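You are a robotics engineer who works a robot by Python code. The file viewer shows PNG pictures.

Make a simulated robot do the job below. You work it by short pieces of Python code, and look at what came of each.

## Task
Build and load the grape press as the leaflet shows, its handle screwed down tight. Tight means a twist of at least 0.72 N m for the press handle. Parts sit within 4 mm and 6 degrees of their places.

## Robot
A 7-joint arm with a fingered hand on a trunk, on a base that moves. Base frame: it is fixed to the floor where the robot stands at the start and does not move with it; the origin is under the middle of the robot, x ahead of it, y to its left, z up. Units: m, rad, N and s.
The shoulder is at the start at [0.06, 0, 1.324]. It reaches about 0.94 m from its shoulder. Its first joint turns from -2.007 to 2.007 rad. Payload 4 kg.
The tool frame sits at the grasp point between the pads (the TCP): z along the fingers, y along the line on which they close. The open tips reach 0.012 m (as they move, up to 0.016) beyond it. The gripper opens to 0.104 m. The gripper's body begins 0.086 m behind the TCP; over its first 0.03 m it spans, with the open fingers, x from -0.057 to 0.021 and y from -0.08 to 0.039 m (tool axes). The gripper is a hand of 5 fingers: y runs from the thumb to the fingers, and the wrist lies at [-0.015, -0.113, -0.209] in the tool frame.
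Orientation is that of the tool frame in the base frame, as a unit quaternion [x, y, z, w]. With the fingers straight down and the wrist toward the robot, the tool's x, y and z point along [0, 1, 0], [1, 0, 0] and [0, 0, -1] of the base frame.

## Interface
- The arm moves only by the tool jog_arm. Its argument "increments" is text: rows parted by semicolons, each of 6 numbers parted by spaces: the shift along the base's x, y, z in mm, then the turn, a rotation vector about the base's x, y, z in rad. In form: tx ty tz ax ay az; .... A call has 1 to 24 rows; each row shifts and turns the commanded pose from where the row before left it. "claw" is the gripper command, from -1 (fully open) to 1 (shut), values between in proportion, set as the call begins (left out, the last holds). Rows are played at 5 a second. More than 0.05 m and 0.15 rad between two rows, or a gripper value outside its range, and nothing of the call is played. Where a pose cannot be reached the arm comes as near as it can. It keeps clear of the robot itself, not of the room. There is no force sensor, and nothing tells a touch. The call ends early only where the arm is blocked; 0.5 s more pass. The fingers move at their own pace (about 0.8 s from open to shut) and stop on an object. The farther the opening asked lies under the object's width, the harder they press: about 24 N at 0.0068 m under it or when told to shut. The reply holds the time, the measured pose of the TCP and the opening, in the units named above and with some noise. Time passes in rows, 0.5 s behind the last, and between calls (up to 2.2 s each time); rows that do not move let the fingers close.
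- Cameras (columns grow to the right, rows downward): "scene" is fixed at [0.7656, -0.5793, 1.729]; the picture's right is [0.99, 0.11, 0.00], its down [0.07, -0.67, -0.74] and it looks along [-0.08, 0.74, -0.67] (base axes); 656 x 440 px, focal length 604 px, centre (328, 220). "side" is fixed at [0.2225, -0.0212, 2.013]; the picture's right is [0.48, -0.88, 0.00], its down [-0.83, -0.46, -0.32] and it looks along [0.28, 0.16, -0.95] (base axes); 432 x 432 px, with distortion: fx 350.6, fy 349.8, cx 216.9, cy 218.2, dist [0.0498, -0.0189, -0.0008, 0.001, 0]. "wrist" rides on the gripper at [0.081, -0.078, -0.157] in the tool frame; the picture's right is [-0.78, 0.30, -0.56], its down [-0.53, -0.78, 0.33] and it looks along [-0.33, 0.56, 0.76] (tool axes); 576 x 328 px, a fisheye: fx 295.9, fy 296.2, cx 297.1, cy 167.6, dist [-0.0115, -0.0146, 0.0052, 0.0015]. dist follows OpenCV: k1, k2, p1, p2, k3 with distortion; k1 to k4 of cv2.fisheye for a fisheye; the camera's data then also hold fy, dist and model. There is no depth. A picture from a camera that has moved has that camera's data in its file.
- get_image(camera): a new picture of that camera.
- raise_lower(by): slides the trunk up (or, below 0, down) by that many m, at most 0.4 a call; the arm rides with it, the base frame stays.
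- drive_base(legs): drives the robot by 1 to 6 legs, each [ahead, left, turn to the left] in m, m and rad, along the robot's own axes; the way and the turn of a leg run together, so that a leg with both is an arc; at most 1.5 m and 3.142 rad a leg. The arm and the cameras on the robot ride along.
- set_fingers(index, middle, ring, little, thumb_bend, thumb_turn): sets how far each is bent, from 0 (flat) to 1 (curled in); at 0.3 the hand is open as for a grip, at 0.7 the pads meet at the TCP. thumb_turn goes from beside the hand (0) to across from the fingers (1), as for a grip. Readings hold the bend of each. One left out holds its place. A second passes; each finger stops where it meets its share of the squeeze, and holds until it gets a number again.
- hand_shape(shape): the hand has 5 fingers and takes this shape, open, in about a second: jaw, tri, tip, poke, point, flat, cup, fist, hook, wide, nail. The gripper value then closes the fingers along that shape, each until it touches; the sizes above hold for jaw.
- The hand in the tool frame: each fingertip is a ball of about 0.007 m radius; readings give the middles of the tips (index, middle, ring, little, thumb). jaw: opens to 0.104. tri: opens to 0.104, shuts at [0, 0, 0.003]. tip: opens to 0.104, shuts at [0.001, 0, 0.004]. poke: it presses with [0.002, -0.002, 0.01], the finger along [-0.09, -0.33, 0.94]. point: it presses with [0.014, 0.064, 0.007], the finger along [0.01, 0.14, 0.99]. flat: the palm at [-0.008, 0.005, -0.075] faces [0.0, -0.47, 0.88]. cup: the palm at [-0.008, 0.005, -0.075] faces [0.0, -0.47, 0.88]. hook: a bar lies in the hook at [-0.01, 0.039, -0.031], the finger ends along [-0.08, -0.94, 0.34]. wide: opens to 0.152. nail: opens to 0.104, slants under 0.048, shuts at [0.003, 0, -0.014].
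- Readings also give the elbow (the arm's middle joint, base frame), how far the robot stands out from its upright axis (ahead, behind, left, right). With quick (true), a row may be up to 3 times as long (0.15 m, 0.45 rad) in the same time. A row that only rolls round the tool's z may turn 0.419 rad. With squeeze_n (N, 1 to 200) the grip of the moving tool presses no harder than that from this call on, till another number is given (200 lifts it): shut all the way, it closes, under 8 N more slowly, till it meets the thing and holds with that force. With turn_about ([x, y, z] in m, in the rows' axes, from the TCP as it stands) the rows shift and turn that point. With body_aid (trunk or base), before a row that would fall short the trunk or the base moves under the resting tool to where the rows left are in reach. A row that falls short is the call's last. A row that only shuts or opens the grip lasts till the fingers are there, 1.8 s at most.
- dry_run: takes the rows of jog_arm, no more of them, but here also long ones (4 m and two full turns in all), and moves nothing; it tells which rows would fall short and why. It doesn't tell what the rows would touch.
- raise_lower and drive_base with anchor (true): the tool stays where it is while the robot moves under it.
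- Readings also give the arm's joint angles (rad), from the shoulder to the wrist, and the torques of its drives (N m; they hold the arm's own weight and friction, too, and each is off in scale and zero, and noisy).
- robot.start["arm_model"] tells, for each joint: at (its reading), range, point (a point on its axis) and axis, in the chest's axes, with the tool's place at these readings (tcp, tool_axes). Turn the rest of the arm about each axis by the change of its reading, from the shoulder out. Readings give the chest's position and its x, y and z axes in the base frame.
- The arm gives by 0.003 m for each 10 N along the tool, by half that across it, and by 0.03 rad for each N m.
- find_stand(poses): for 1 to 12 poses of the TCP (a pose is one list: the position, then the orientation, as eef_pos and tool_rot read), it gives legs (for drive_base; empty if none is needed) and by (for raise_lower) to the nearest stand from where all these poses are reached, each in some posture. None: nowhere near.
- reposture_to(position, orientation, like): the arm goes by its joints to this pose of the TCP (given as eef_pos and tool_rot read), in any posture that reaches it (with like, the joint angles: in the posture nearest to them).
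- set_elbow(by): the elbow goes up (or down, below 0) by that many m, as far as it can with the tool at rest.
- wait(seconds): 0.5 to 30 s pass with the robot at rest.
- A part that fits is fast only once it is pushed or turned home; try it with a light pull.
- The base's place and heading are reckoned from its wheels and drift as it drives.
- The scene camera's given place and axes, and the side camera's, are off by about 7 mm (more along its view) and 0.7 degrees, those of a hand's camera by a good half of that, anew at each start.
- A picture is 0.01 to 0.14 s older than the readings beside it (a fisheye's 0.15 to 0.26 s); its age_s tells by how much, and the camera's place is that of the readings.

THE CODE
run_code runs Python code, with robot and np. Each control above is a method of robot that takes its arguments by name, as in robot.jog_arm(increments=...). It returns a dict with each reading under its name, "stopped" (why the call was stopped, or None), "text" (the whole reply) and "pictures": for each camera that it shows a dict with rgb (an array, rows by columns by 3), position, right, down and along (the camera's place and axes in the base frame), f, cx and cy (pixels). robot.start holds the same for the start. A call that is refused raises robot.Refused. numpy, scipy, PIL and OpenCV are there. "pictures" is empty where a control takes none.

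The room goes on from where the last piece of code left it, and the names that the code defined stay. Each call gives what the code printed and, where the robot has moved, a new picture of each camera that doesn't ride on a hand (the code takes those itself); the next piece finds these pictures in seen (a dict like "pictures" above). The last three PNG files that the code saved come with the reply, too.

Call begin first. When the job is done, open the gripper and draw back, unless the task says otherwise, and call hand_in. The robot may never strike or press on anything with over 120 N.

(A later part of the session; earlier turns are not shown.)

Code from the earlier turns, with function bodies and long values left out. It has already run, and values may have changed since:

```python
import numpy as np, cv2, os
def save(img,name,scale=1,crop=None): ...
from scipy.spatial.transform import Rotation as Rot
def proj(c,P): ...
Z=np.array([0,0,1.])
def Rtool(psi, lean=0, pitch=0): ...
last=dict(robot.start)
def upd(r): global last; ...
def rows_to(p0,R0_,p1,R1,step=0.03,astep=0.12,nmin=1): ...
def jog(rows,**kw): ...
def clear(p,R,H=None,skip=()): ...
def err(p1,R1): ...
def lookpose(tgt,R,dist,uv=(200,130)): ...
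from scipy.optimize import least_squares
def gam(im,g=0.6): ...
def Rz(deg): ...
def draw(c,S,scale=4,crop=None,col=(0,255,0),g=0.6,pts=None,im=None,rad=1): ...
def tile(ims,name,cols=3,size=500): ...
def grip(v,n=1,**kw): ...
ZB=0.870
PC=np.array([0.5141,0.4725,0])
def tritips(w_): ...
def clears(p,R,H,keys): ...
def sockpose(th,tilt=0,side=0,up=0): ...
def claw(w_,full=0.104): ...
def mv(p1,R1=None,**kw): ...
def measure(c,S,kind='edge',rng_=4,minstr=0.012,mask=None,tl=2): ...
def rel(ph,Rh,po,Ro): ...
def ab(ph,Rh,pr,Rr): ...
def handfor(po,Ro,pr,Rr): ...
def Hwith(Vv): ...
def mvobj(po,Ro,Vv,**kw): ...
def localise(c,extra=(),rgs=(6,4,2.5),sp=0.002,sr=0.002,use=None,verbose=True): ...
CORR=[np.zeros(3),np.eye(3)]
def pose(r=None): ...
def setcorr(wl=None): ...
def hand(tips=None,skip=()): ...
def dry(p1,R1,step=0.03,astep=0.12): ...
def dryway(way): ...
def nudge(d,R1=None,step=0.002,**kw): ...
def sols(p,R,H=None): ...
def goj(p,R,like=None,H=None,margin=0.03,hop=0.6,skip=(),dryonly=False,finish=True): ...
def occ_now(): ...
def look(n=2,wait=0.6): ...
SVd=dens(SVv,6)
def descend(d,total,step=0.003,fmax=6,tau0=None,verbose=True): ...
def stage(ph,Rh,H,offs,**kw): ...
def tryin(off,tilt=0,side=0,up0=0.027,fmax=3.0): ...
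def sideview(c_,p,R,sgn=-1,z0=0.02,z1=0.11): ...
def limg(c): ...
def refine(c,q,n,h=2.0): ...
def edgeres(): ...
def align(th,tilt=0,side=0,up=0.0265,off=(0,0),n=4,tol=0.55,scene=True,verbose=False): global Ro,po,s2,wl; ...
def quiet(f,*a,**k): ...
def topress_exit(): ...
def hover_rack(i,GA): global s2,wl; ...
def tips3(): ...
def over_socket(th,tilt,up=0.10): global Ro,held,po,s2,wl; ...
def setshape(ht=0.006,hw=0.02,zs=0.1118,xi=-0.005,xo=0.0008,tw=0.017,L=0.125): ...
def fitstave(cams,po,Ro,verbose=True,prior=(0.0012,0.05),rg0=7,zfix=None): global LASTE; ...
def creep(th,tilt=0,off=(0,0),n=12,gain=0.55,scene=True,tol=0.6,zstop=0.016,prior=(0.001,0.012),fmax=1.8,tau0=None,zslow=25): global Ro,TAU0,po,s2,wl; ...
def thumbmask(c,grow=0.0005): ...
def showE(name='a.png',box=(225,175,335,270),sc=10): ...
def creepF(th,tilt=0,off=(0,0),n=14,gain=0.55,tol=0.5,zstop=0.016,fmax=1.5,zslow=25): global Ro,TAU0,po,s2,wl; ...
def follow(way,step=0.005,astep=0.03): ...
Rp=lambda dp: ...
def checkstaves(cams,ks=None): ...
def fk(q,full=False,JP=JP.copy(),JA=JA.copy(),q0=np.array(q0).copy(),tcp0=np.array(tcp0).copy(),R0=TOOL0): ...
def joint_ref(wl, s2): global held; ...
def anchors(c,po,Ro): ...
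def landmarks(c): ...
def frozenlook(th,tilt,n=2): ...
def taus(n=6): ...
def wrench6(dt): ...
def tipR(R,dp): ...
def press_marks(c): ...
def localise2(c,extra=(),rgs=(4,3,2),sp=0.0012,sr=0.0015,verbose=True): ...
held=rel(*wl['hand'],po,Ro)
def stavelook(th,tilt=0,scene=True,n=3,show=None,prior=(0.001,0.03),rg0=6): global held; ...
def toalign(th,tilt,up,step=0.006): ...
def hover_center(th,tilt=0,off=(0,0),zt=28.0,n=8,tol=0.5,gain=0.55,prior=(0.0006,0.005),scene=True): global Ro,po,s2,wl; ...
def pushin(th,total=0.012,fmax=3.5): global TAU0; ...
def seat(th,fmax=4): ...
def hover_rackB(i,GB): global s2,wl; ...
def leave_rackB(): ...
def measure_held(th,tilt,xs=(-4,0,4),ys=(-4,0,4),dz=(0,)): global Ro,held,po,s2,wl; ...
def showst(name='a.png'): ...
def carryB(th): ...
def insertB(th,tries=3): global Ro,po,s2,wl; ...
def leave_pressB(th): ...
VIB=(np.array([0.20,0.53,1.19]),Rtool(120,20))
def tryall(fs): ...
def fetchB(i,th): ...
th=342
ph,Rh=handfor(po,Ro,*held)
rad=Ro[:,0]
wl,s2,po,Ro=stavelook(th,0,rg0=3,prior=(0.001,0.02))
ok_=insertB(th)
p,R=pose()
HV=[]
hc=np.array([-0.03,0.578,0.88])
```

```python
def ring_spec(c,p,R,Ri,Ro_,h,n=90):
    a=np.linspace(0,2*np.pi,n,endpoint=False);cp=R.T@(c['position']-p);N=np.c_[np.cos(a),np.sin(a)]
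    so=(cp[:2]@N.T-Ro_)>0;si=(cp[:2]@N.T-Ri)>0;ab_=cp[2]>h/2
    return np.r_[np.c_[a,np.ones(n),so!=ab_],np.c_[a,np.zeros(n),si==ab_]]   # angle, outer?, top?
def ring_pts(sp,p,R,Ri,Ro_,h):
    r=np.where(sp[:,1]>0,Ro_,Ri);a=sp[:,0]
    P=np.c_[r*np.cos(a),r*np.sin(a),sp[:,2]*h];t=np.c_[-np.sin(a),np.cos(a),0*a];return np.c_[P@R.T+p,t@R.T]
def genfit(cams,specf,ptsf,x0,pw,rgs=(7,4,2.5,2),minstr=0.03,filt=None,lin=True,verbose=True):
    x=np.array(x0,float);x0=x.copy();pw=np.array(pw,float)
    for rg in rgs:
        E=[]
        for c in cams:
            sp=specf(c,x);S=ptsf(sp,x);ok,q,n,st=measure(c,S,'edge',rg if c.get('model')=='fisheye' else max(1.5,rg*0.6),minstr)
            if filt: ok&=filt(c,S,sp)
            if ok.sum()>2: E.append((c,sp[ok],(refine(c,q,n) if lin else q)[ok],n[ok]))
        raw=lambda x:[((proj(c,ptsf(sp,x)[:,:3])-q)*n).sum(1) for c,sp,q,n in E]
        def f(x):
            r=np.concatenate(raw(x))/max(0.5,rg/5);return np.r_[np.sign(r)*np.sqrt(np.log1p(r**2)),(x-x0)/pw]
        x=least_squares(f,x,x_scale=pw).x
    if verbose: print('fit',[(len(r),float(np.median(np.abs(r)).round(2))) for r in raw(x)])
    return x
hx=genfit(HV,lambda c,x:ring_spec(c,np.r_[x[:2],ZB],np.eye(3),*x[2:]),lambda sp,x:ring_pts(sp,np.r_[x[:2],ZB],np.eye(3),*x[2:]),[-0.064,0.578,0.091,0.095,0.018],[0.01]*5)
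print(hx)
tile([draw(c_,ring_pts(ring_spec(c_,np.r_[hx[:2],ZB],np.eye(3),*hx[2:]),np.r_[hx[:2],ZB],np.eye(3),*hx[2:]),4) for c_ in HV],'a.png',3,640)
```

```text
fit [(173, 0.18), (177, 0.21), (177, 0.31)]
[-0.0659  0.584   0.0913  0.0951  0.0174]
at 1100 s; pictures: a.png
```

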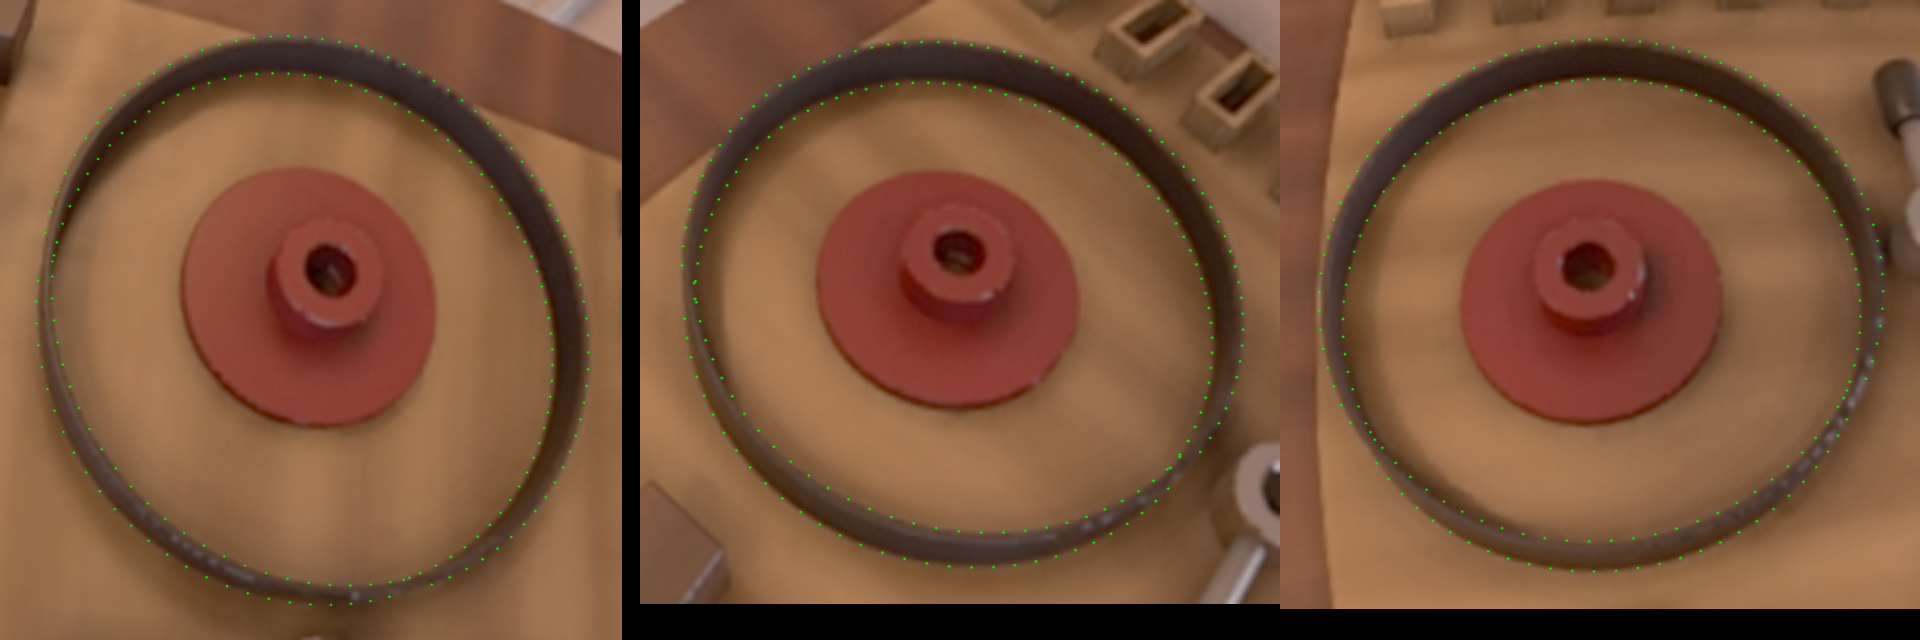

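```python
HRi,HRo,HH=0.0916,0.0949,0.017;HC=np.r_[hx[:2],ZB]
a_=np.linspace(0,2*np.pi,72,endpoint=False);HVd=np.vstack([np.c_[HRo*np.cos(a_),HRo*np.sin(a_),np.full(72,z_)] for z_ in (0,HH)])
def hoopS(c,p,R): return ring_pts(ring_spec(c,p,R,HRi,HRo,HH),p,R,HRi,HRo,HH)
def hoopgrasp(psi,pitch=-12,zc=0.0105,lean=0):
    R=Rtool(psi,lean,pitch);return Rz(psi)[:,0]*0.0930+Z*zc-R@[0,0,0.004],R
g,G=hoopgrasp(180);pg=HC+g
print([(round(c_,2),q.round(2).tolist()) for c_,q in sols(pg,G)[:2]],[(round(c_,2),q.round(2).tolist()) for c_,q in sols(PC+Z*1.02+g,G)[:2]])
print(clears(PC+Z*1.02+g,G,hand(tritips(0.004)),['spindle','staves','shelf','leaflet']))
p,R=pose();mv(p+[0,0,0.08],margin=0.008)
grip(claw(0.024),2)
tryall([lambda:goj(pg+[0.02,-0.01,0.10],G),lambda:(goj(*VIB),goj(pg+[0.02,-0.01,0.10],G))])
mv(pg+[0,0,0.035],G,skip=('low',))
w,s2=look(3);x=genfit([w],lambda c,x:ring_spec(c,x,np.eye(3),HRi,HRo,HH),lambda sp,x:ring_pts(sp,x,np.eye(3),HRi,HRo,HH),HC,[0.005,0.005,0.002],rgs=(5,3,2));print((x-HC)*1000)
save(draw(w,hoopS(w,x,np.eye(3)),2.5,(0,0,576,328)),'a.png')
```

```text
[(np.float64(0.74), [-0.49, 1.52, 0.1, 0.78, 0.46, 0.68, -1.42]), (np.float64(0.81), [-0.33, 1.56, 0.5, 0.78, -0.14, 0.66, -1.16])] [(np.float64(0.47), [-0.06, 1.24, -1.0, 1.55, -1.85, -1.46, 0.25]), (np.float64(0.49), [0.17, 1.03, -0.6, 1.55, -2.18, -1.2, 0.38])]
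{'spindle': 53.4, 'staves': 0.2, 'shelf': 68.4, 'leaflet': 73.2}
goj [-0.47  1.23  0.08  1.06  0.49  0.7  -1.43] dev 0.03 clear 0.059 low err [1.  2.3 2.3]
fit [(81, 0.27)]
[-2.3765 -0.6409  0.4816]
at 1108 s; pictures: scene, side, a.png
```

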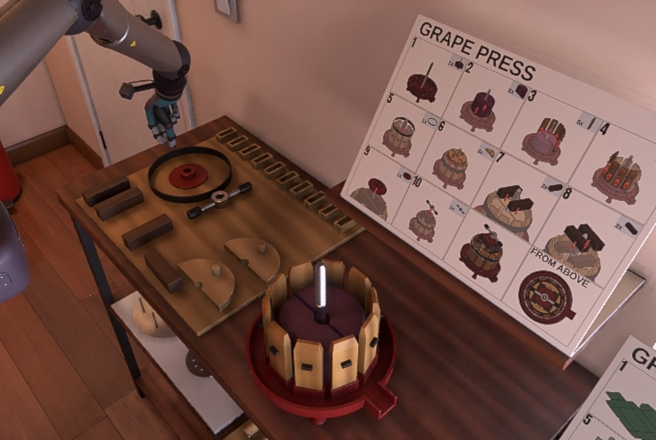

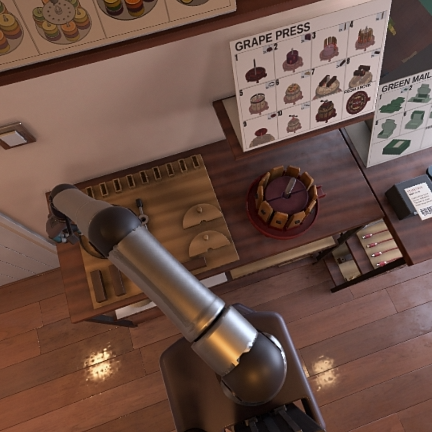

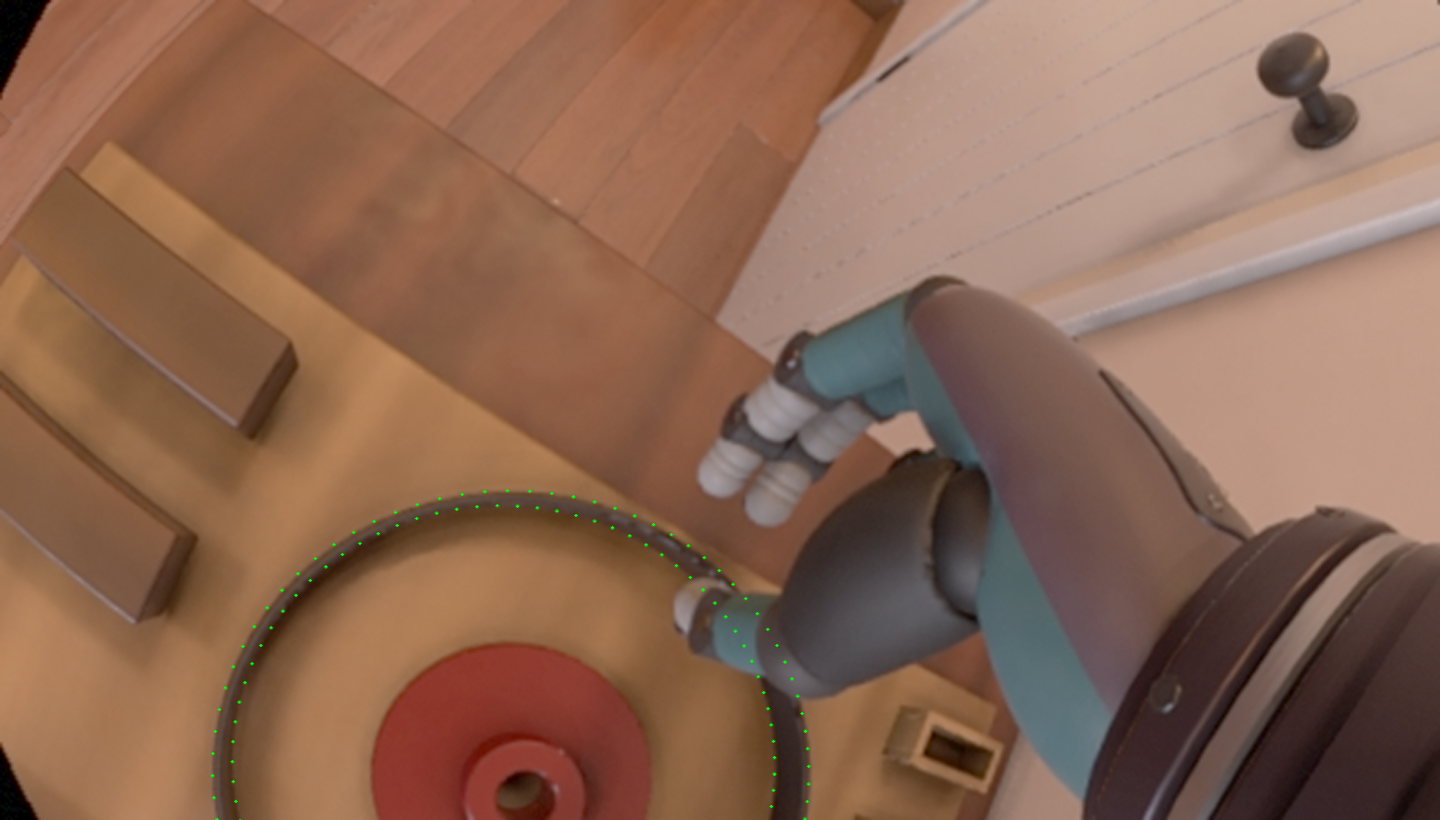

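```python
for psi in (180,160,140):
    g_,G_=hoopgrasp(psi);print(psi,[(round(c_,2),q.round(2).tolist()) for c_,q in sols(HC+g_,G_)[:6]])
for ps2 in (180,216,252,0,-36,-72):
    g_,G_=hoopgrasp(ps2);print('press',ps2,[(round(c_,2),q.round(2).tolist()) for c_,q in sols(PC+Z*1.02+g_,G_)[:3]])
way=[(pg,G),(pg+Z*0.12,G),(np.array([0.1,0.5,1.15]),G),(PC+g+Z*1.14,G),(PC+g+Z*1.02,G)]
print(dryway(way))
```

```text
180 [(np.float64(0.74), [-0.49, 1.51, 0.1, 0.8, 0.46, 0.68, -1.42]), (np.float64(0.81), [-0.33, 1.55, 0.5, 0.8, -0.14, 0.65, -1.16]), (np.float64(0.83), [-0.76, 1.58, -0.6, 0.8, -1.81, -0.9, 1.47]), (np.float64(0.93), [-0.88, 1.7, -1.0, 0.8, -1.4, -1.07, 1.46]), (np.float64(0.93), [-0.63, 1.52, -0.25, 0.8, -2.21, -0.77, 1.55]), (np.float64(2.29), [-0.49, 1.51, 0.1, 0.8, -2.68, -0.68, 1.72])]
160 [(np.float64(0.62), [-0.47, 1.52, 0.1, 0.77, 0.37, 0.56, -1.04]), (np.float64(0.7), [-0.32, 1.56, 0.5, 0.77, -0.28, 0.55, -0.74]), (np.float64(0.71), [-0.61, 1.53, -0.25, 0.77, 0.88, 0.64, -1.24]), (np.float64(0.92), [-0.74, 1.59, -0.6, 0.77, -1.84, -0.77, 1.8]), (np.float64(0.93), [-0.74, 1.59, -0.6, 0.77, 1.3, 0.77, -1.34]), (np.float64(1.01), [-0.85, 1.7, -1.0, 0.77, -1.42, -0.93, 1.79])]
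140 [(np.float64(0.48), [-0.45, 1.52, 0.1, 0.77, 0.18, 0.46, -0.57]), (np.float64(0.57), [-0.59, 1.53, -0.25, 0.77, 0.75, 0.52, -0.83]), (np.float64(0.62), [-0.3, 1.56, 0.5, 0.77, -0.53, 0.49, -0.23]), (np.float64(0.78), [-0.72, 1.59, -0.6, 0.77, 1.22, 0.64, -0.97]), (np.float64(1.07), [-0.72, 1.59, -0.6, 0.77, -1.92, -0.64, 2.17]), (np.float64(1.14), [-0.83, 1.7, -1.0, 0.77, -1.49, -0.8, 2.13])]
press 180 [(np.float64(0.47), [-0.05, 1.23, -1.0, 1.56, -1.85, -1.46, 0.25]), (np.float64(0.49), [0.17, 1.02, -0.6, 1.56, -2.19, -1.2, 0.38]), (np.float64(0.84), [0.93, 0.99, 0.5, 1.56, -0.06, 0.91, -2.11])]
press 216 [(np.float64(0.62), [-0.06, 1.21, -1.0, 1.63, -2.12, -1.43, -0.34]), (np.float64(1.03), [0.17, 0.99, -0.6, 1.62, -2.47, -1.2, -0.13]), (np.float64(1.74), [-0.07, 1.21, -1.0, 1.62, 1.02, 1.43, 2.8])]
press 252 [(np.float64(0.44), [-0.04, 1.2, -1.0, 1.66, 0.79, 1.25, 2.24]), (np.float64(0.62), [0.2, 0.98, -0.6, 1.66, 0.39, 1.08, 2.52]), (np.float64(0.97), [-0.04, 1.2, -1.0, 1.66, -2.35, -1.25, -0.9])]
press 0 [(np.float64(0.02), [0.3, 1.03, -0.6, 1.53, 0.34, 0.44, 0.71]), (np.float64(0.07), [0.53, 0.95, -0.25, 1.53, -0.34, 0.44, 1.21]), (np.float64(0.18), [0.08, 1.24, -1.0, 1.53, 1.03, 0.63, 0.27])]
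press -36 [(np.float64(0.11), [0.28, 1.0, -0.6, 1.6, 0.1, 0.63, 1.49]), (np.float64(0.16), [0.05, 1.22, -1.0, 1.6, 0.73, 0.76, 1.06]), (np.float64(0.2), [0.52, 0.91, -0.25, 1.6, -0.39, 0.66, 1.84])]
press -72 [(np.float64(0.25), [0.24, 0.98, -0.6, 1.65, 0.17, 0.87, 2.03]), (np.float64(0.26), [-0.0, 1.2, -1.0, 1.65, 0.67, 1.0, 1.68]), (np.float64(0.34), [0.49, 0.89, -0.25, 1.65, -0.21, 0.87, 2.32])]
(True, 'every row is in reach\n')
at 1108 s; pictures: scene, side
```

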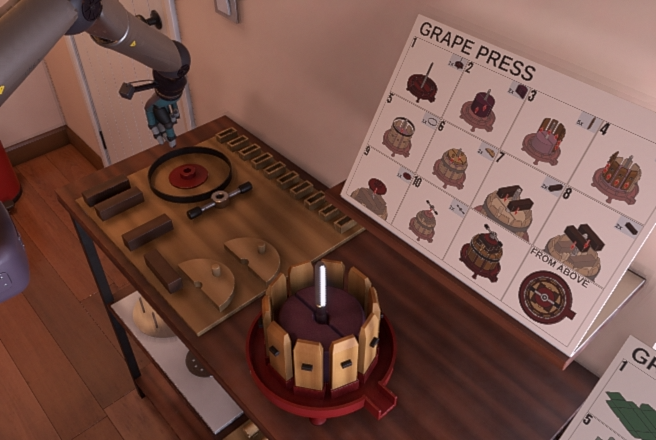

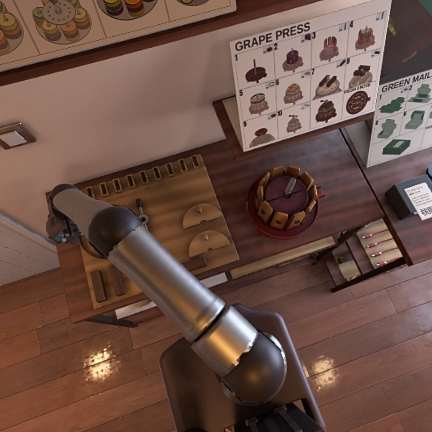

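```python
CORR[0]=-(x-HC)*np.array([1,1,0.5])
grip(claw(0.018),2)
mv(pg+[0,0,0.02],G,skip=('low',),fix=2,margin=0.001)
tau_e,_=taus(2)
d,F=descend([0,0,-1],0.02,0.004,2.0);print(err(pg,G))
e_=err(pg,G)[0]*0.001
if F[2]<2: nudge(e_*0.7)
grip(1,4,squeeze_n=16);print(tips3())
held=rel(*pose(),HC,np.eye(3))
nudge([0,0,0.012],step=0.002);print(tips3())
def fithoop(cams,po,Ro,pw=(0.002,0.08),rgs=(10,6,3,2),verbose=True):
    gp=pose_held_pt(po,Ro)
    def P_(x):
        dR=Rot.from_rotvec(x[3:]).as_matrix();return gp+x[:3]+dR@(po-gp),dR@Ro
    x=genfit(cams,lambda c,x:ring_spec(c,*P_(x),HRi,HRo,HH,120),lambda sp,x:ring_pts(sp,*P_(x),HRi,HRo,HH),np.zeros(6),[pw[0]]*3+[pw[1]]*3,rgs=rgs,verbose=verbose,filt=HFILT)
    return P_(x)
def pose_held_pt(po,Ro): return handfor(po,Ro,*held)[0]
HFILT=None
w,s2=look(3);wl=dict(w);wl['position']=w['position']+CORR[0];po,Ro=ab(*pose(),*held)
tile([draw(wl,hoopS(wl,po,Ro),3,(60,130,380,328)),draw(s2,hoopS(s2,po,Ro),7,(125,110,255,220))],'a.png',2,850)
```

```text
[(np.float64(5.3), [-0.0, -0.0, -0.0]), (np.float64(8.8), [-0.2, 0.3, -0.3]), (np.float64(13.6), [0.4, -0.0, 0.2]), (np.float64(17.8), [-0.2, 0.4, -0.7]), (np.float64(22.0), [-0.1, 0.6, -0.6])]
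(array([0.1244, 0.8633, 0.0707]), array([ 0.3554, -0.1522, -0.0779]))
(0.0, [[7.1, 4.2, 4.2], [-8.3, 5.2, 3.0], [-0.3, -7.3, 3.5]])
(0.0, [[7.1, 4.2, 4.2], [-8.3, 5.2, 3.0], [-0.3, -7.3, 3.5]])
at 1122 s; pictures: scene, side, a.png
```

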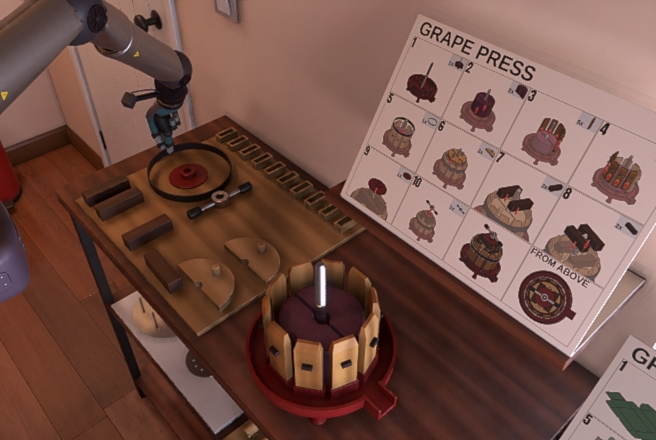

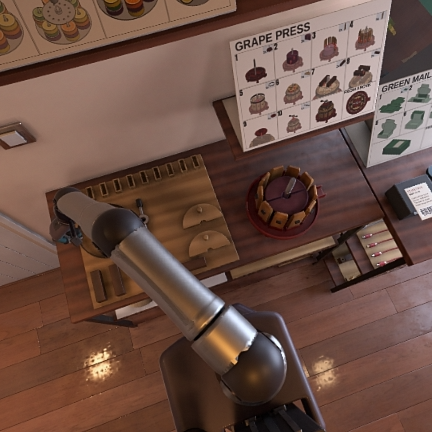

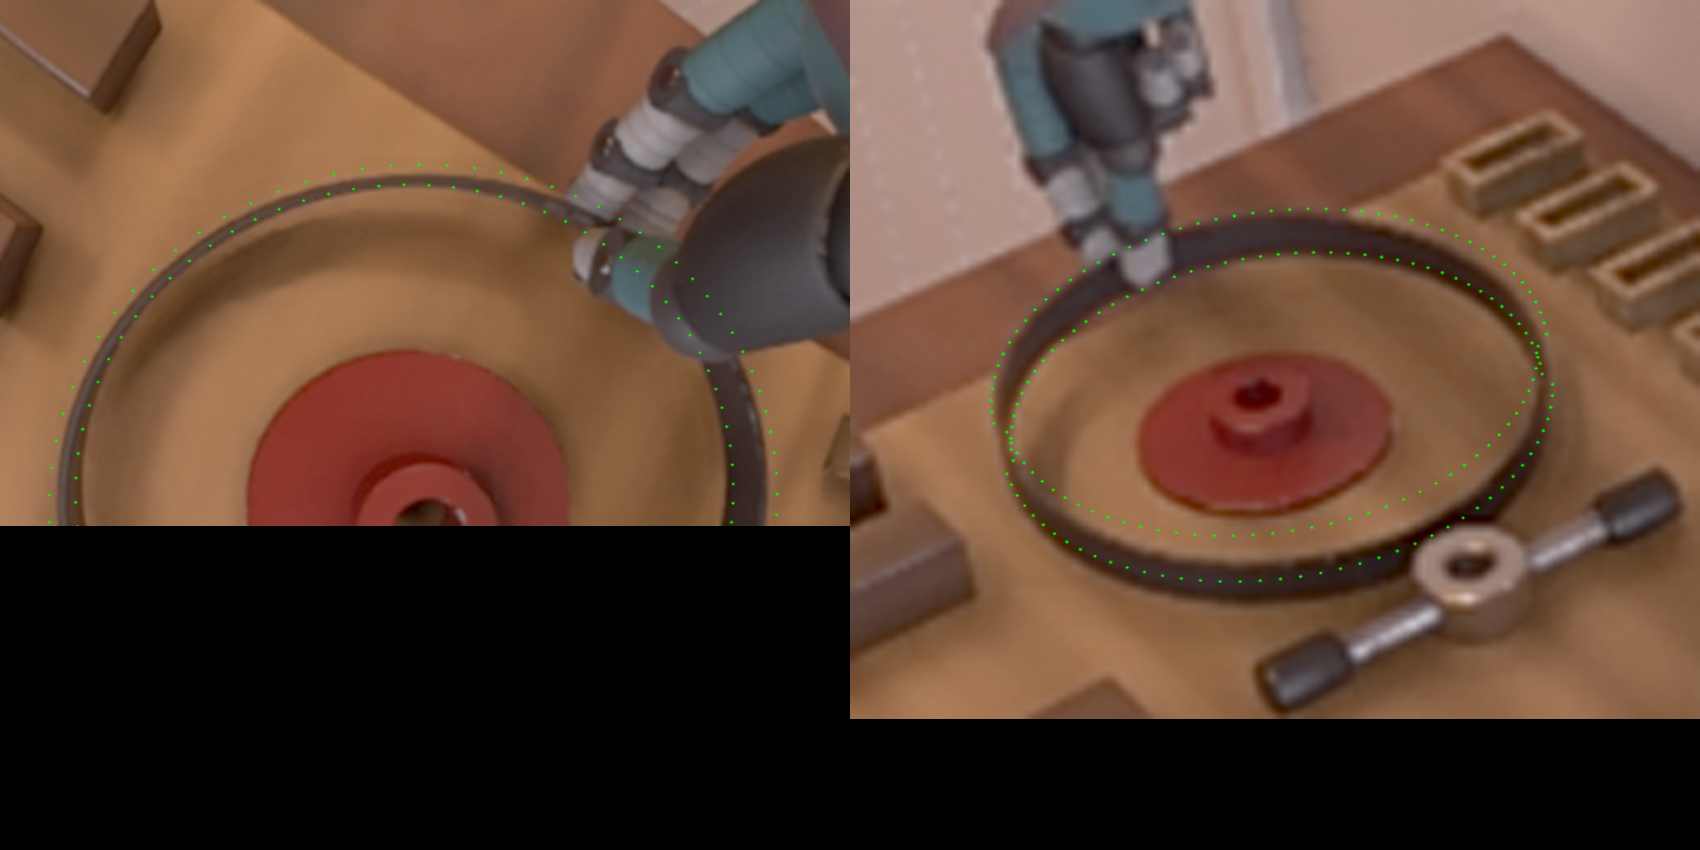

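```python
def hooplook(n=2,scene=True,rgs=(10,6,3,2),pw=(0.002,0.08),loc=None):
    global held,wl,s2,po,Ro
    w,s2=look(n)
    if loc is None: wl=dict(w);wl['position']=w['position']+CORR[0];wl['hand']=(w['hand'][0]+CORR[0],w['hand'][1])
    else: wl=loc(w);setcorr(wl)
    po,Ro=ab(*wl['hand'],*held);po,Ro=fithoop([wl,s2] if scene else [wl],po,Ro,pw,rgs,verbose=False);held=rel(*wl['hand'],po,Ro)
    out=wl['hand'][1][:,1]*[1,1,0];out/=np.linalg.norm(out);tg=np.cross(Z,out)
    droop=-np.degrees(np.arcsin(Ro[:,2]@out));roll=np.degrees(np.arcsin(Ro[:,2]@tg))
    gp=Ro.T@(wl['hand'][0]+wl['hand'][1]@[0,0,0.004]-po)
    print('centre',po.round(4),'droop',droop.round(1),'roll',roll.round(1),'far z',((po-Ro@Ro.T@out*0.093)[2]+0.093*np.sin(np.radians(-droop))).round(4),'pinch r,h',(np.hypot(*gp[:2])*1000).round(1),(gp[2]*1000).round(1),'handpitch',np.degrees(np.arcsin(wl['hand'][1][2,1])).round(1))
def showhoop(name='a.png'):
    c=proj(s2,po[None])[0].astype(int);tile([draw(wl,hoopS(wl,po,Ro),3,(60,110,380,328)),draw(s2,hoopS(s2,po,Ro),6,(max(0,c[0]-85),max(0,c[1]-70),c[0]+85,min(440,c[1]+70)))],name,2,850)
def pitchhand(dp,dz=0):
    p,R=pose();c_=p+R@[0,0,0.004];R1=tipR(R,dp);jog(rows_to(p,R,c_-R1@[0,0,0.004]+Z*dz,R1,0.002,0.02))
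hooplook()
jog([np.zeros(6)]*2,squeeze_n=22);print(tips3());hooplook()
for k in range(3):
    pitchhand(-4);hooplook();print(tips3())
showhoop()
```

```text
centre [-0.0662  0.5837  0.8789] droop 4.4 roll -0.2 far z 0.8718 pinch r,h 93.0 8.1 handpitch -11.7
(0.0, [[10.2, 4.2, 3.9], [-13.1, 4.1, 2.7], [-0.3, -7.3, 3.5]])
centre [-0.0661  0.5841  0.8788] droop 4.5 roll 0.6 far z 0.8715 pinch r,h 92.9 8.0 handpitch -11.7
centre [-0.0681  0.5828  0.8775] droop 3.5 roll 1.0 far z 0.8718 pinch r,h 90.2 10.4 handpitch -15.8
(0.0006, [[4.4, 4.9, 3.2], [-11.7, 3.5, 2.9], [-0.8, -6.7, 2.5]])
centre [-0.0656  0.584   0.8802] droop 2.4 roll -0.2 far z 0.8762 pinch r,h 93.7 9.3 handpitch -19.8
(0.0, [[4.7, 3.6, 4.1], [-11.7, 3.5, 2.9], [-1.8, -8.1, 3.3]])
centre [-0.0641  0.5865  0.8859] droop 0.4 roll -2.1 far z 0.8853 pinch r,h 93.7 7.9 handpitch -24.1
(0.0, [[4.4, 3.3, 3.2], [-11.7, 3.5, 2.9], [-2.9, -8.7, 2.8]])
at 1129 s; pictures: scene, side, a.png
```

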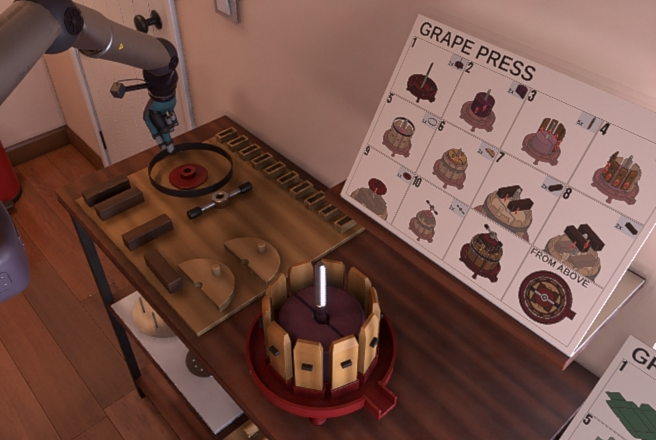

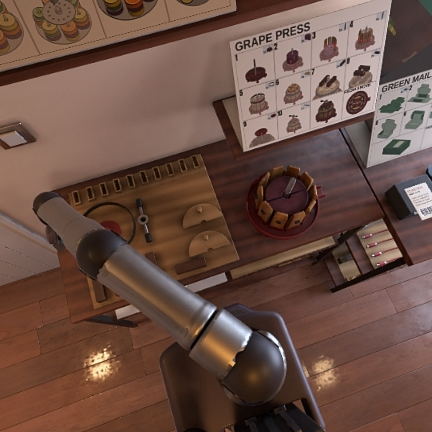

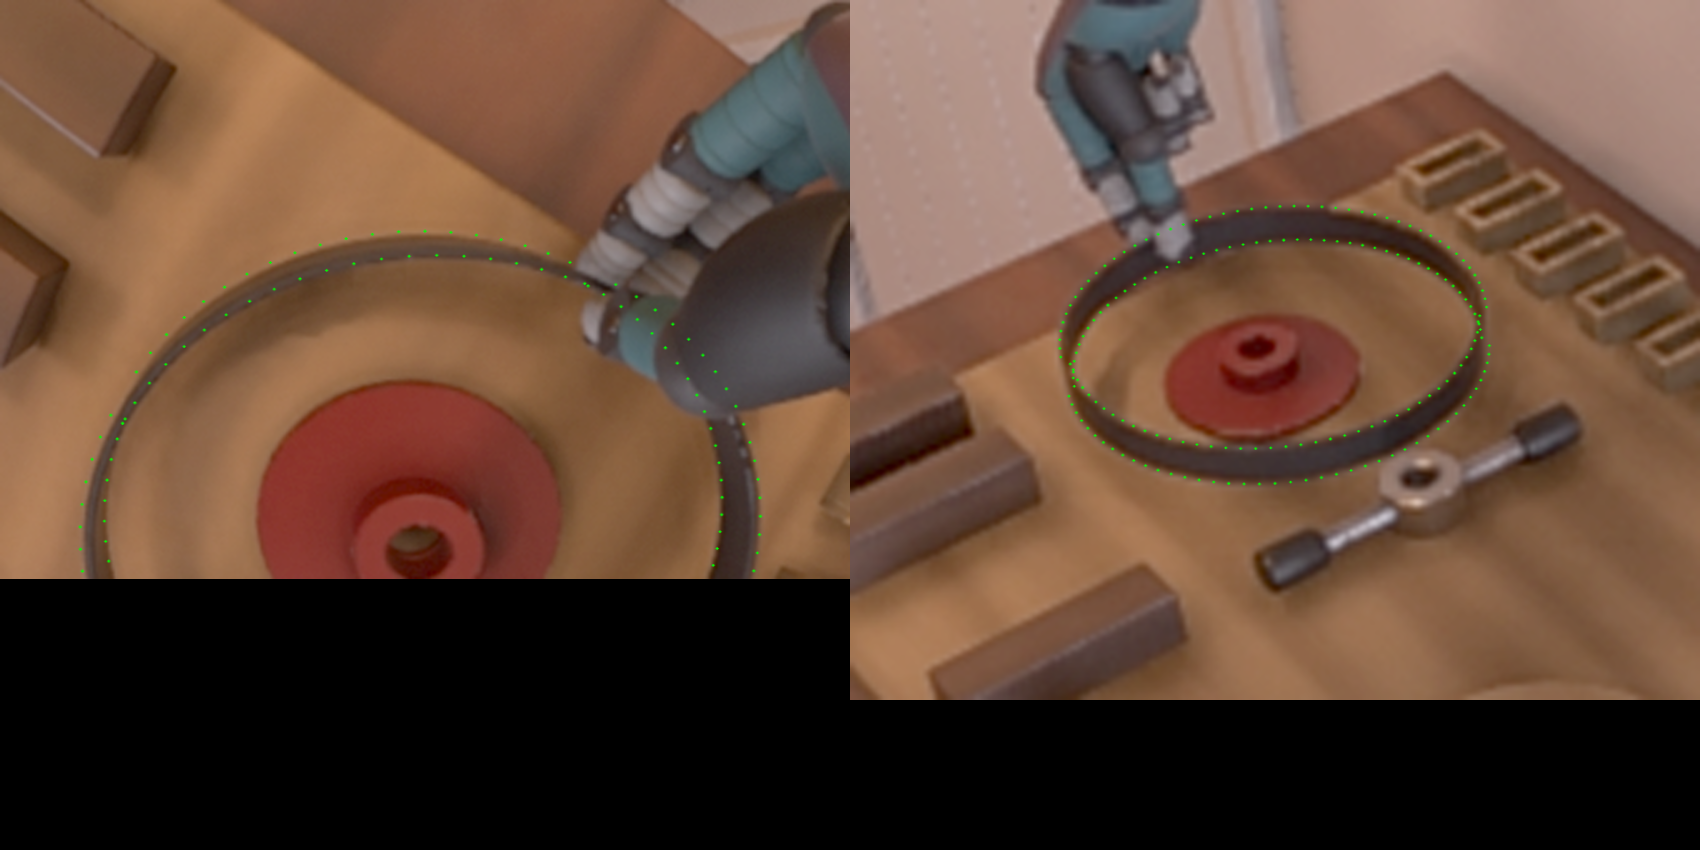

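```python
for k in range(4):
    upd(robot.wait(seconds=2));hooplook(rgs=(6,3,2));print(last['time'],tips3())
for k in range(2):
    nudge([0,0,0.01],step=0.005);nudge([0,0,-0.01],step=0.005);hooplook(rgs=(6,3,2));print(last['time'],tips3())
```

```text
centre [-0.0634  0.5923  0.8847] droop 1.3 roll -4.5 far z 0.8827 pinch r,h 94.9 6.9 handpitch -24.1
1131.7 (0.0, [[8.2, 2.5, 3.2], [-10.3, 7.0, 4.9], [-5.6, -6.9, 1.4]])
centre [-0.0613  0.5887  0.8866] droop 0.8 roll -3.6 far z 0.8853 pinch r,h 96.7 6.3 handpitch -24.1
1134.3 (0.0, [[7.4, 4.6, 4.6], [-10.4, 5.9, 4.1], [0.8, -6.1, 2.5]])
centre [-0.0616  0.5885  0.8872] droop 0.7 roll -2.9 far z 0.8861 pinch r,h 96.3 5.9 handpitch -24.0
1136.9 (0.0, [[9.4, 3.9, 4.5], [-10.4, 5.9, 4.1], [0.8, -6.1, 2.5]])
centre [-0.0626  0.5903  0.8865] droop -0.4 roll -2.4 far z 0.8871 pinch r,h 95.3 8.3 handpitch -24.1
1139.5 (0.0, [[7.2, 3.6, 3.8], [-11.0, 6.4, 3.2], [-0.5, -7.1, 2.2]])
centre [-0.0686  0.5955  0.8817] droop -2.1 roll -2.1 far z 0.8851 pinch r,h 90.6 16.1 handpitch -23.9
1142.3 (0.0, [[7.2, 0.3, 3.5], [-6.2, 5.9, 3.8], [-2.1, -6.4, 2.1]])
centre [-0.0679  0.5953  0.8825] droop -3.8 roll 0.5 far z 0.8887 pinch r,h 89.8 18.2 handpitch -23.9
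1145.2 (0.0, [[9.2, 2.5, 2.7], [-7.1, 5.2, 3.7], [1.5, -8.0, 2.6]])
at 1145 s; pictures: scene, side
```

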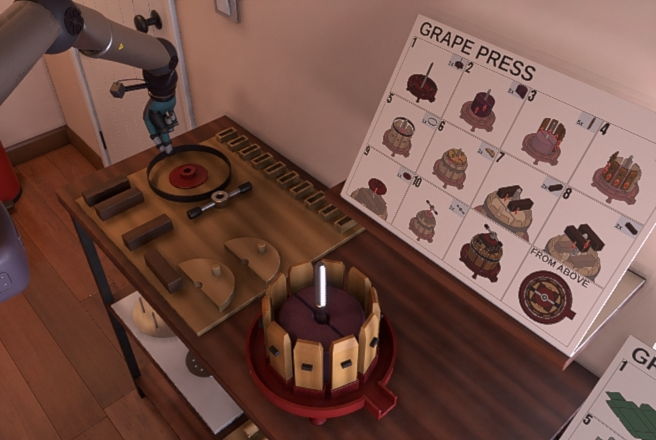

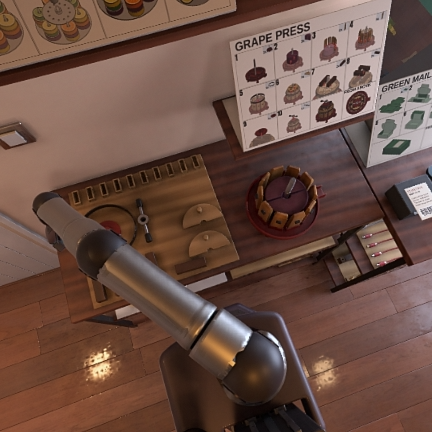

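```python
jog([np.zeros(6)]*3,squeeze_n=14);print(tips3())
upd(robot.wait(seconds=1.5))
held=rel(*pose(),np.array([-0.065,0.586,0.880]),np.eye(3))
for k in range(4):
    upd(robot.wait(seconds=1));hooplook(rgs=(12,8,4,2),pw=(0.004,0.1));print(last['time'],tips3())
showhoop()
```

```text
(0.0, [[9.1, 2.8, 2.7], [-9.2, 6.4, 4.3], [-1.2, -7.9, 3.1]])
centre [-0.0683  0.5879  0.8755] droop 2.8 roll 0.5 far z 0.8711 pinch r,h 90.6 15.0 handpitch -24.0
1149.1 (0.0, [[8.4, 4.4, 3.0], [-9.2, 6.4, 4.3], [0.1, -7.7, 3.2]])
centre [-0.065   0.5864  0.8786] droop 3.2 roll 2.0 far z 0.8734 pinch r,h 93.3 11.7 handpitch -24.1
1150.7 (0.0, [[7.7, 4.0, 4.2], [-9.9, 5.8, 3.8], [0.2, -7.8, 2.8]])
centre [-0.065   0.5864  0.8787] droop 3.2 roll 2.1 far z 0.8734 pinch r,h 93.4 11.6 handpitch -24.1
1152.3 (0.0, [[7.7, 4.0, 4.2], [-9.9, 5.8, 3.8], [0.3, -7.0, 3.5]])
centre [-0.065   0.5864  0.8786] droop 3.2 roll 2.1 far z 0.8734 pinch r,h 93.4 11.6 handpitch -24.1
1153.9 (0.0, [[7.7, 4.0, 4.2], [-9.9, 5.8, 3.8], [0.3, -7.0, 3.5]])
at 1154 s; pictures: scene, side, a.png
```

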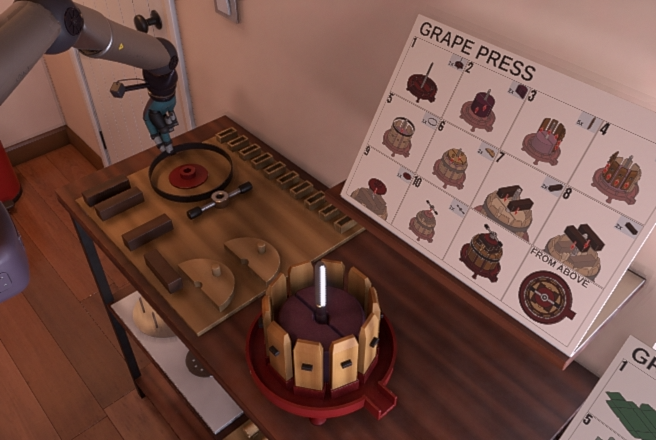

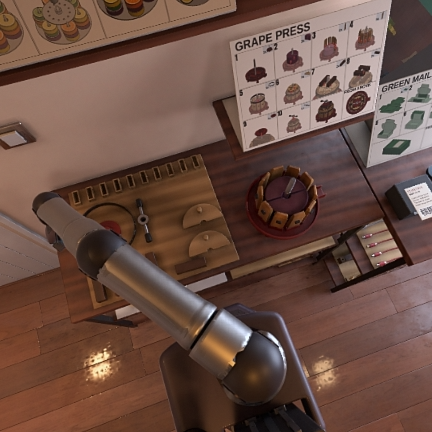

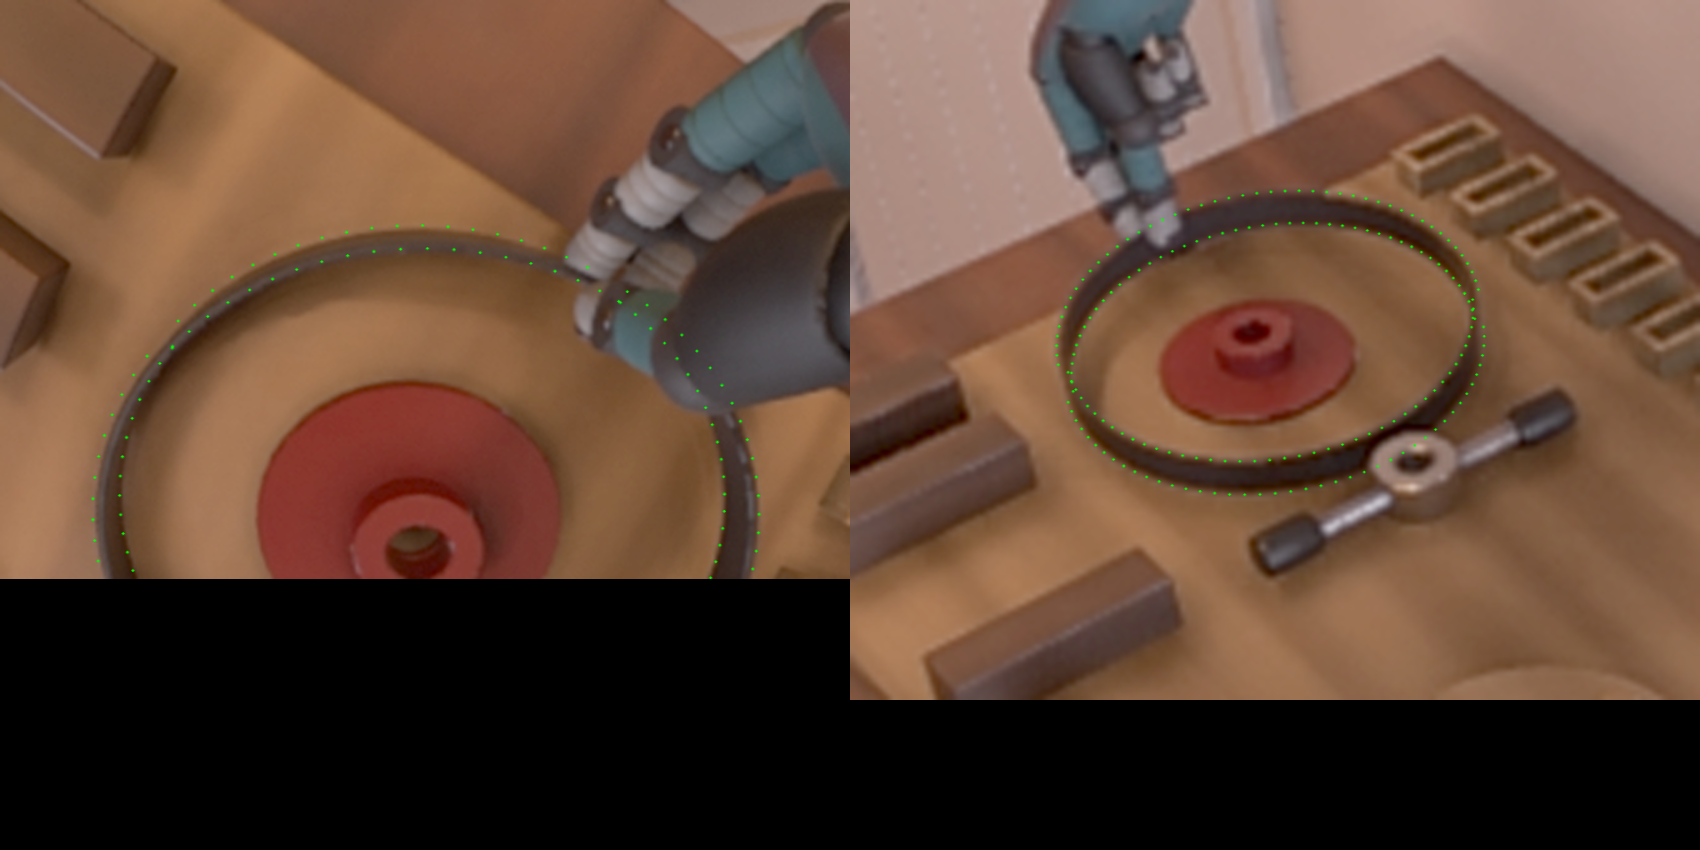

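```python
def updown_tau(a=0.004):
    nudge([0,0,-a],step=0.002);nudge([0,0,a],step=0.002);t1,_=taus(3)
    nudge([0,0,a],step=0.002);nudge([0,0,-a],step=0.002);t2,_=taus(3);return (t1+t2)/2,t1,t2
pW,RW=pose();tL=updown_tau(0.003)
hooplook(rgs=(6,3,2))
dz=(po+Ro@Ro.T@(wl['hand'][0]-po)*[1,1,0])[2]
p,R=pose();near=po[2]+0.093*np.sin(np.radians(3.2));print('near z',near)
d,F=descend([0,0,-1],near-ZB+0.001,0.002,2.5)
grip(claw(0.02),3);p,R=pose();nudge([0,0,0.03],step=0.006)
w,s2=look(3);x=genfit([w],lambda c,x:ring_spec(c,x,np.eye(3),HRi,HRo,HH),lambda sp,x:ring_pts(sp,x,np.eye(3),HRi,HRo,HH),HC,[0.005,0.005,0.002],rgs=(6,3,2));print((x+CORR[0]-HC)*1000)
nudge(pW-pose()[0]+Z*0.006,step=0.005);tE=updown_tau(0.003)
for i in range(3): F,Mo=wrench6(tL[i]-tE[i]);print(F.round(2),Mo.round(3))
```

```text
centre [-0.0666  0.5867  0.8782] droop 3.3 roll 0.5 far z 0.8728 pinch r,h 93.2 11.1 handpitch -24.1
near z 0.8833748165886546
[(np.float64(3.3), [-0.0, -0.0, -0.0]), (np.float64(2.5), [-0.1, -0.0, 0.1]), (np.float64(5.9), [0.6, 0.3, 0.6]), (np.float64(7.3), [-0.2, 0.2, 0.1]), (np.float64(8.0), [-0.1, 0.4, -0.6]), (np.float64(10.3), [0.7, 0.1, 0.7]), (np.float64(10.5), [0.4, -0.5, 2.8])]
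fit [(83, 0.36)]
[0.4056 4.8579 0.9144]
[-0.52  0.63 -2.75] [-0.163  0.022  0.009]
[-0.91  0.7  -2.9 ] [-0.17  -0.044  0.007]
[-0.13  0.55 -2.59] [-0.156  0.089  0.011]
at 1176 s; pictures: scene, side
```

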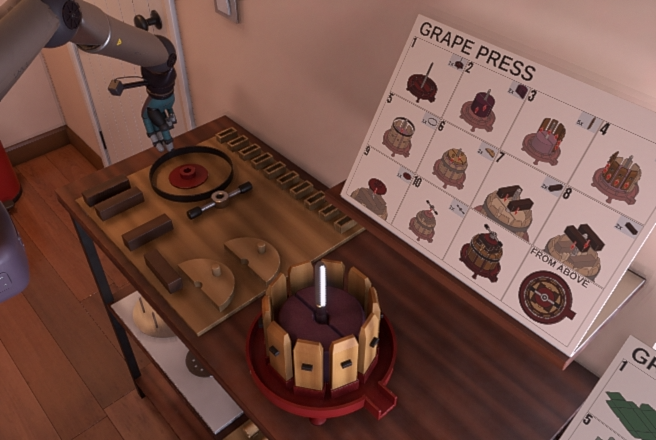

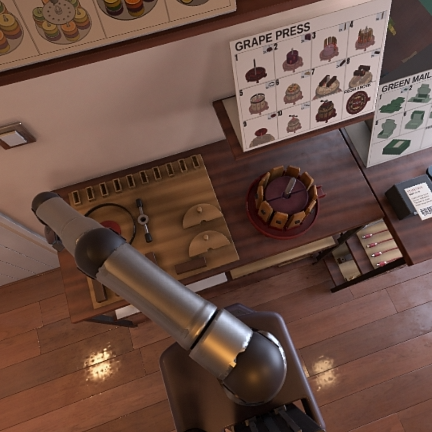

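```python
HC=np.r_[(x+CORR[0])[:2],ZB]
g,G=hoopgrasp(180,-26,0.0088);pg=HC+g
grip(claw(0.016),2)
mv(pg+[0,0,0.02],G,skip=('low',),fix=2,margin=0.001)
w,s2=look(3);x=genfit([w],lambda c,x:ring_spec(c,x,np.eye(3),HRi,HRo,HH),lambda sp,x:ring_pts(sp,x,np.eye(3),HRi,HRo,HH),HC,[0.005,0.005,0.001],rgs=(5,3,2));print((x-HC)*1000,CORR[0]*1000)
CORR[0]=-(x-HC)*np.array([1,1,0.7]);nudge(err(pg+Z*0.02,G)[0]*0.001)
d,F=descend([0,0,-1],pose()[0][2]-pg[2],0.004,2.0);print(err(pg,G))
grip(1,4,squeeze_n=17);print(tips3())
held=rel(*pose(),HC,np.eye(3));hooplook(rgs=(4,3,2))
nudge([0,0,0.014],step=0.002)
for k in range(3):
    upd(robot.wait(seconds=1.5));hooplook(rgs=(8,4,2));print(last['time'],tips3())
showhoop()
```

```text
fit [(82, 0.43)]
[-2.5328 -2.0257  0.9039] [ 2.3765  0.6409 -0.2408]
[(np.float64(4.1), [-0.0, -0.0, -0.0]), (np.float64(7.8), [-0.2, -0.1, -0.1]), (np.float64(12.5), [0.1, 0.3, -0.4]), (np.float64(17.2), [-0.1, -0.1, -0.1]), (np.float64(21.8), [-1.1, 0.4, 0.6])]
(array([ 0.6811, -0.7278,  1.8345]), array([ 0.1208, -0.4007, -0.042 ]))
(0.008, [[8.3, 10.3, 4.8], [-9.5, 12.5, 3.7], [1.3, -2.8, 1.1]])
centre [-0.0686  0.5902  0.8691] droop 4.9 roll -0.9 far z 0.8612 pinch r,h 91.7 0.5 handpitch -25.3
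centre [-0.0707  0.5912  0.8804] droop 4.8 roll 0.4 far z 0.8725 pinch r,h 87.2 3.0 handpitch -25.9
1191.2 (0.0075, [[8.7, 8.7, 2.9], [-9.7, 11.2, 2.4], [0.7, -3.5, 1.6]])
centre [-0.0741  0.5921  0.8776] droop 4.1 roll 0.1 far z 0.871 pinch r,h 83.9 7.0 handpitch -26.0
1193.3 (0.0075, [[8.7, 8.7, 2.9], [-9.7, 11.2, 2.4], [0.1, -4.1, 1.7]])
centre [-0.0742  0.5922  0.8775] droop 4.0 roll 0.1 far z 0.871 pinch r,h 83.8 7.2 handpitch -26.0
1195.4 (0.0075, [[8.7, 8.7, 2.9], [-9.7, 11.2, 2.4], [0.1, -4.1, 1.7]])
at 1195 s; pictures: scene, side, a.png
```

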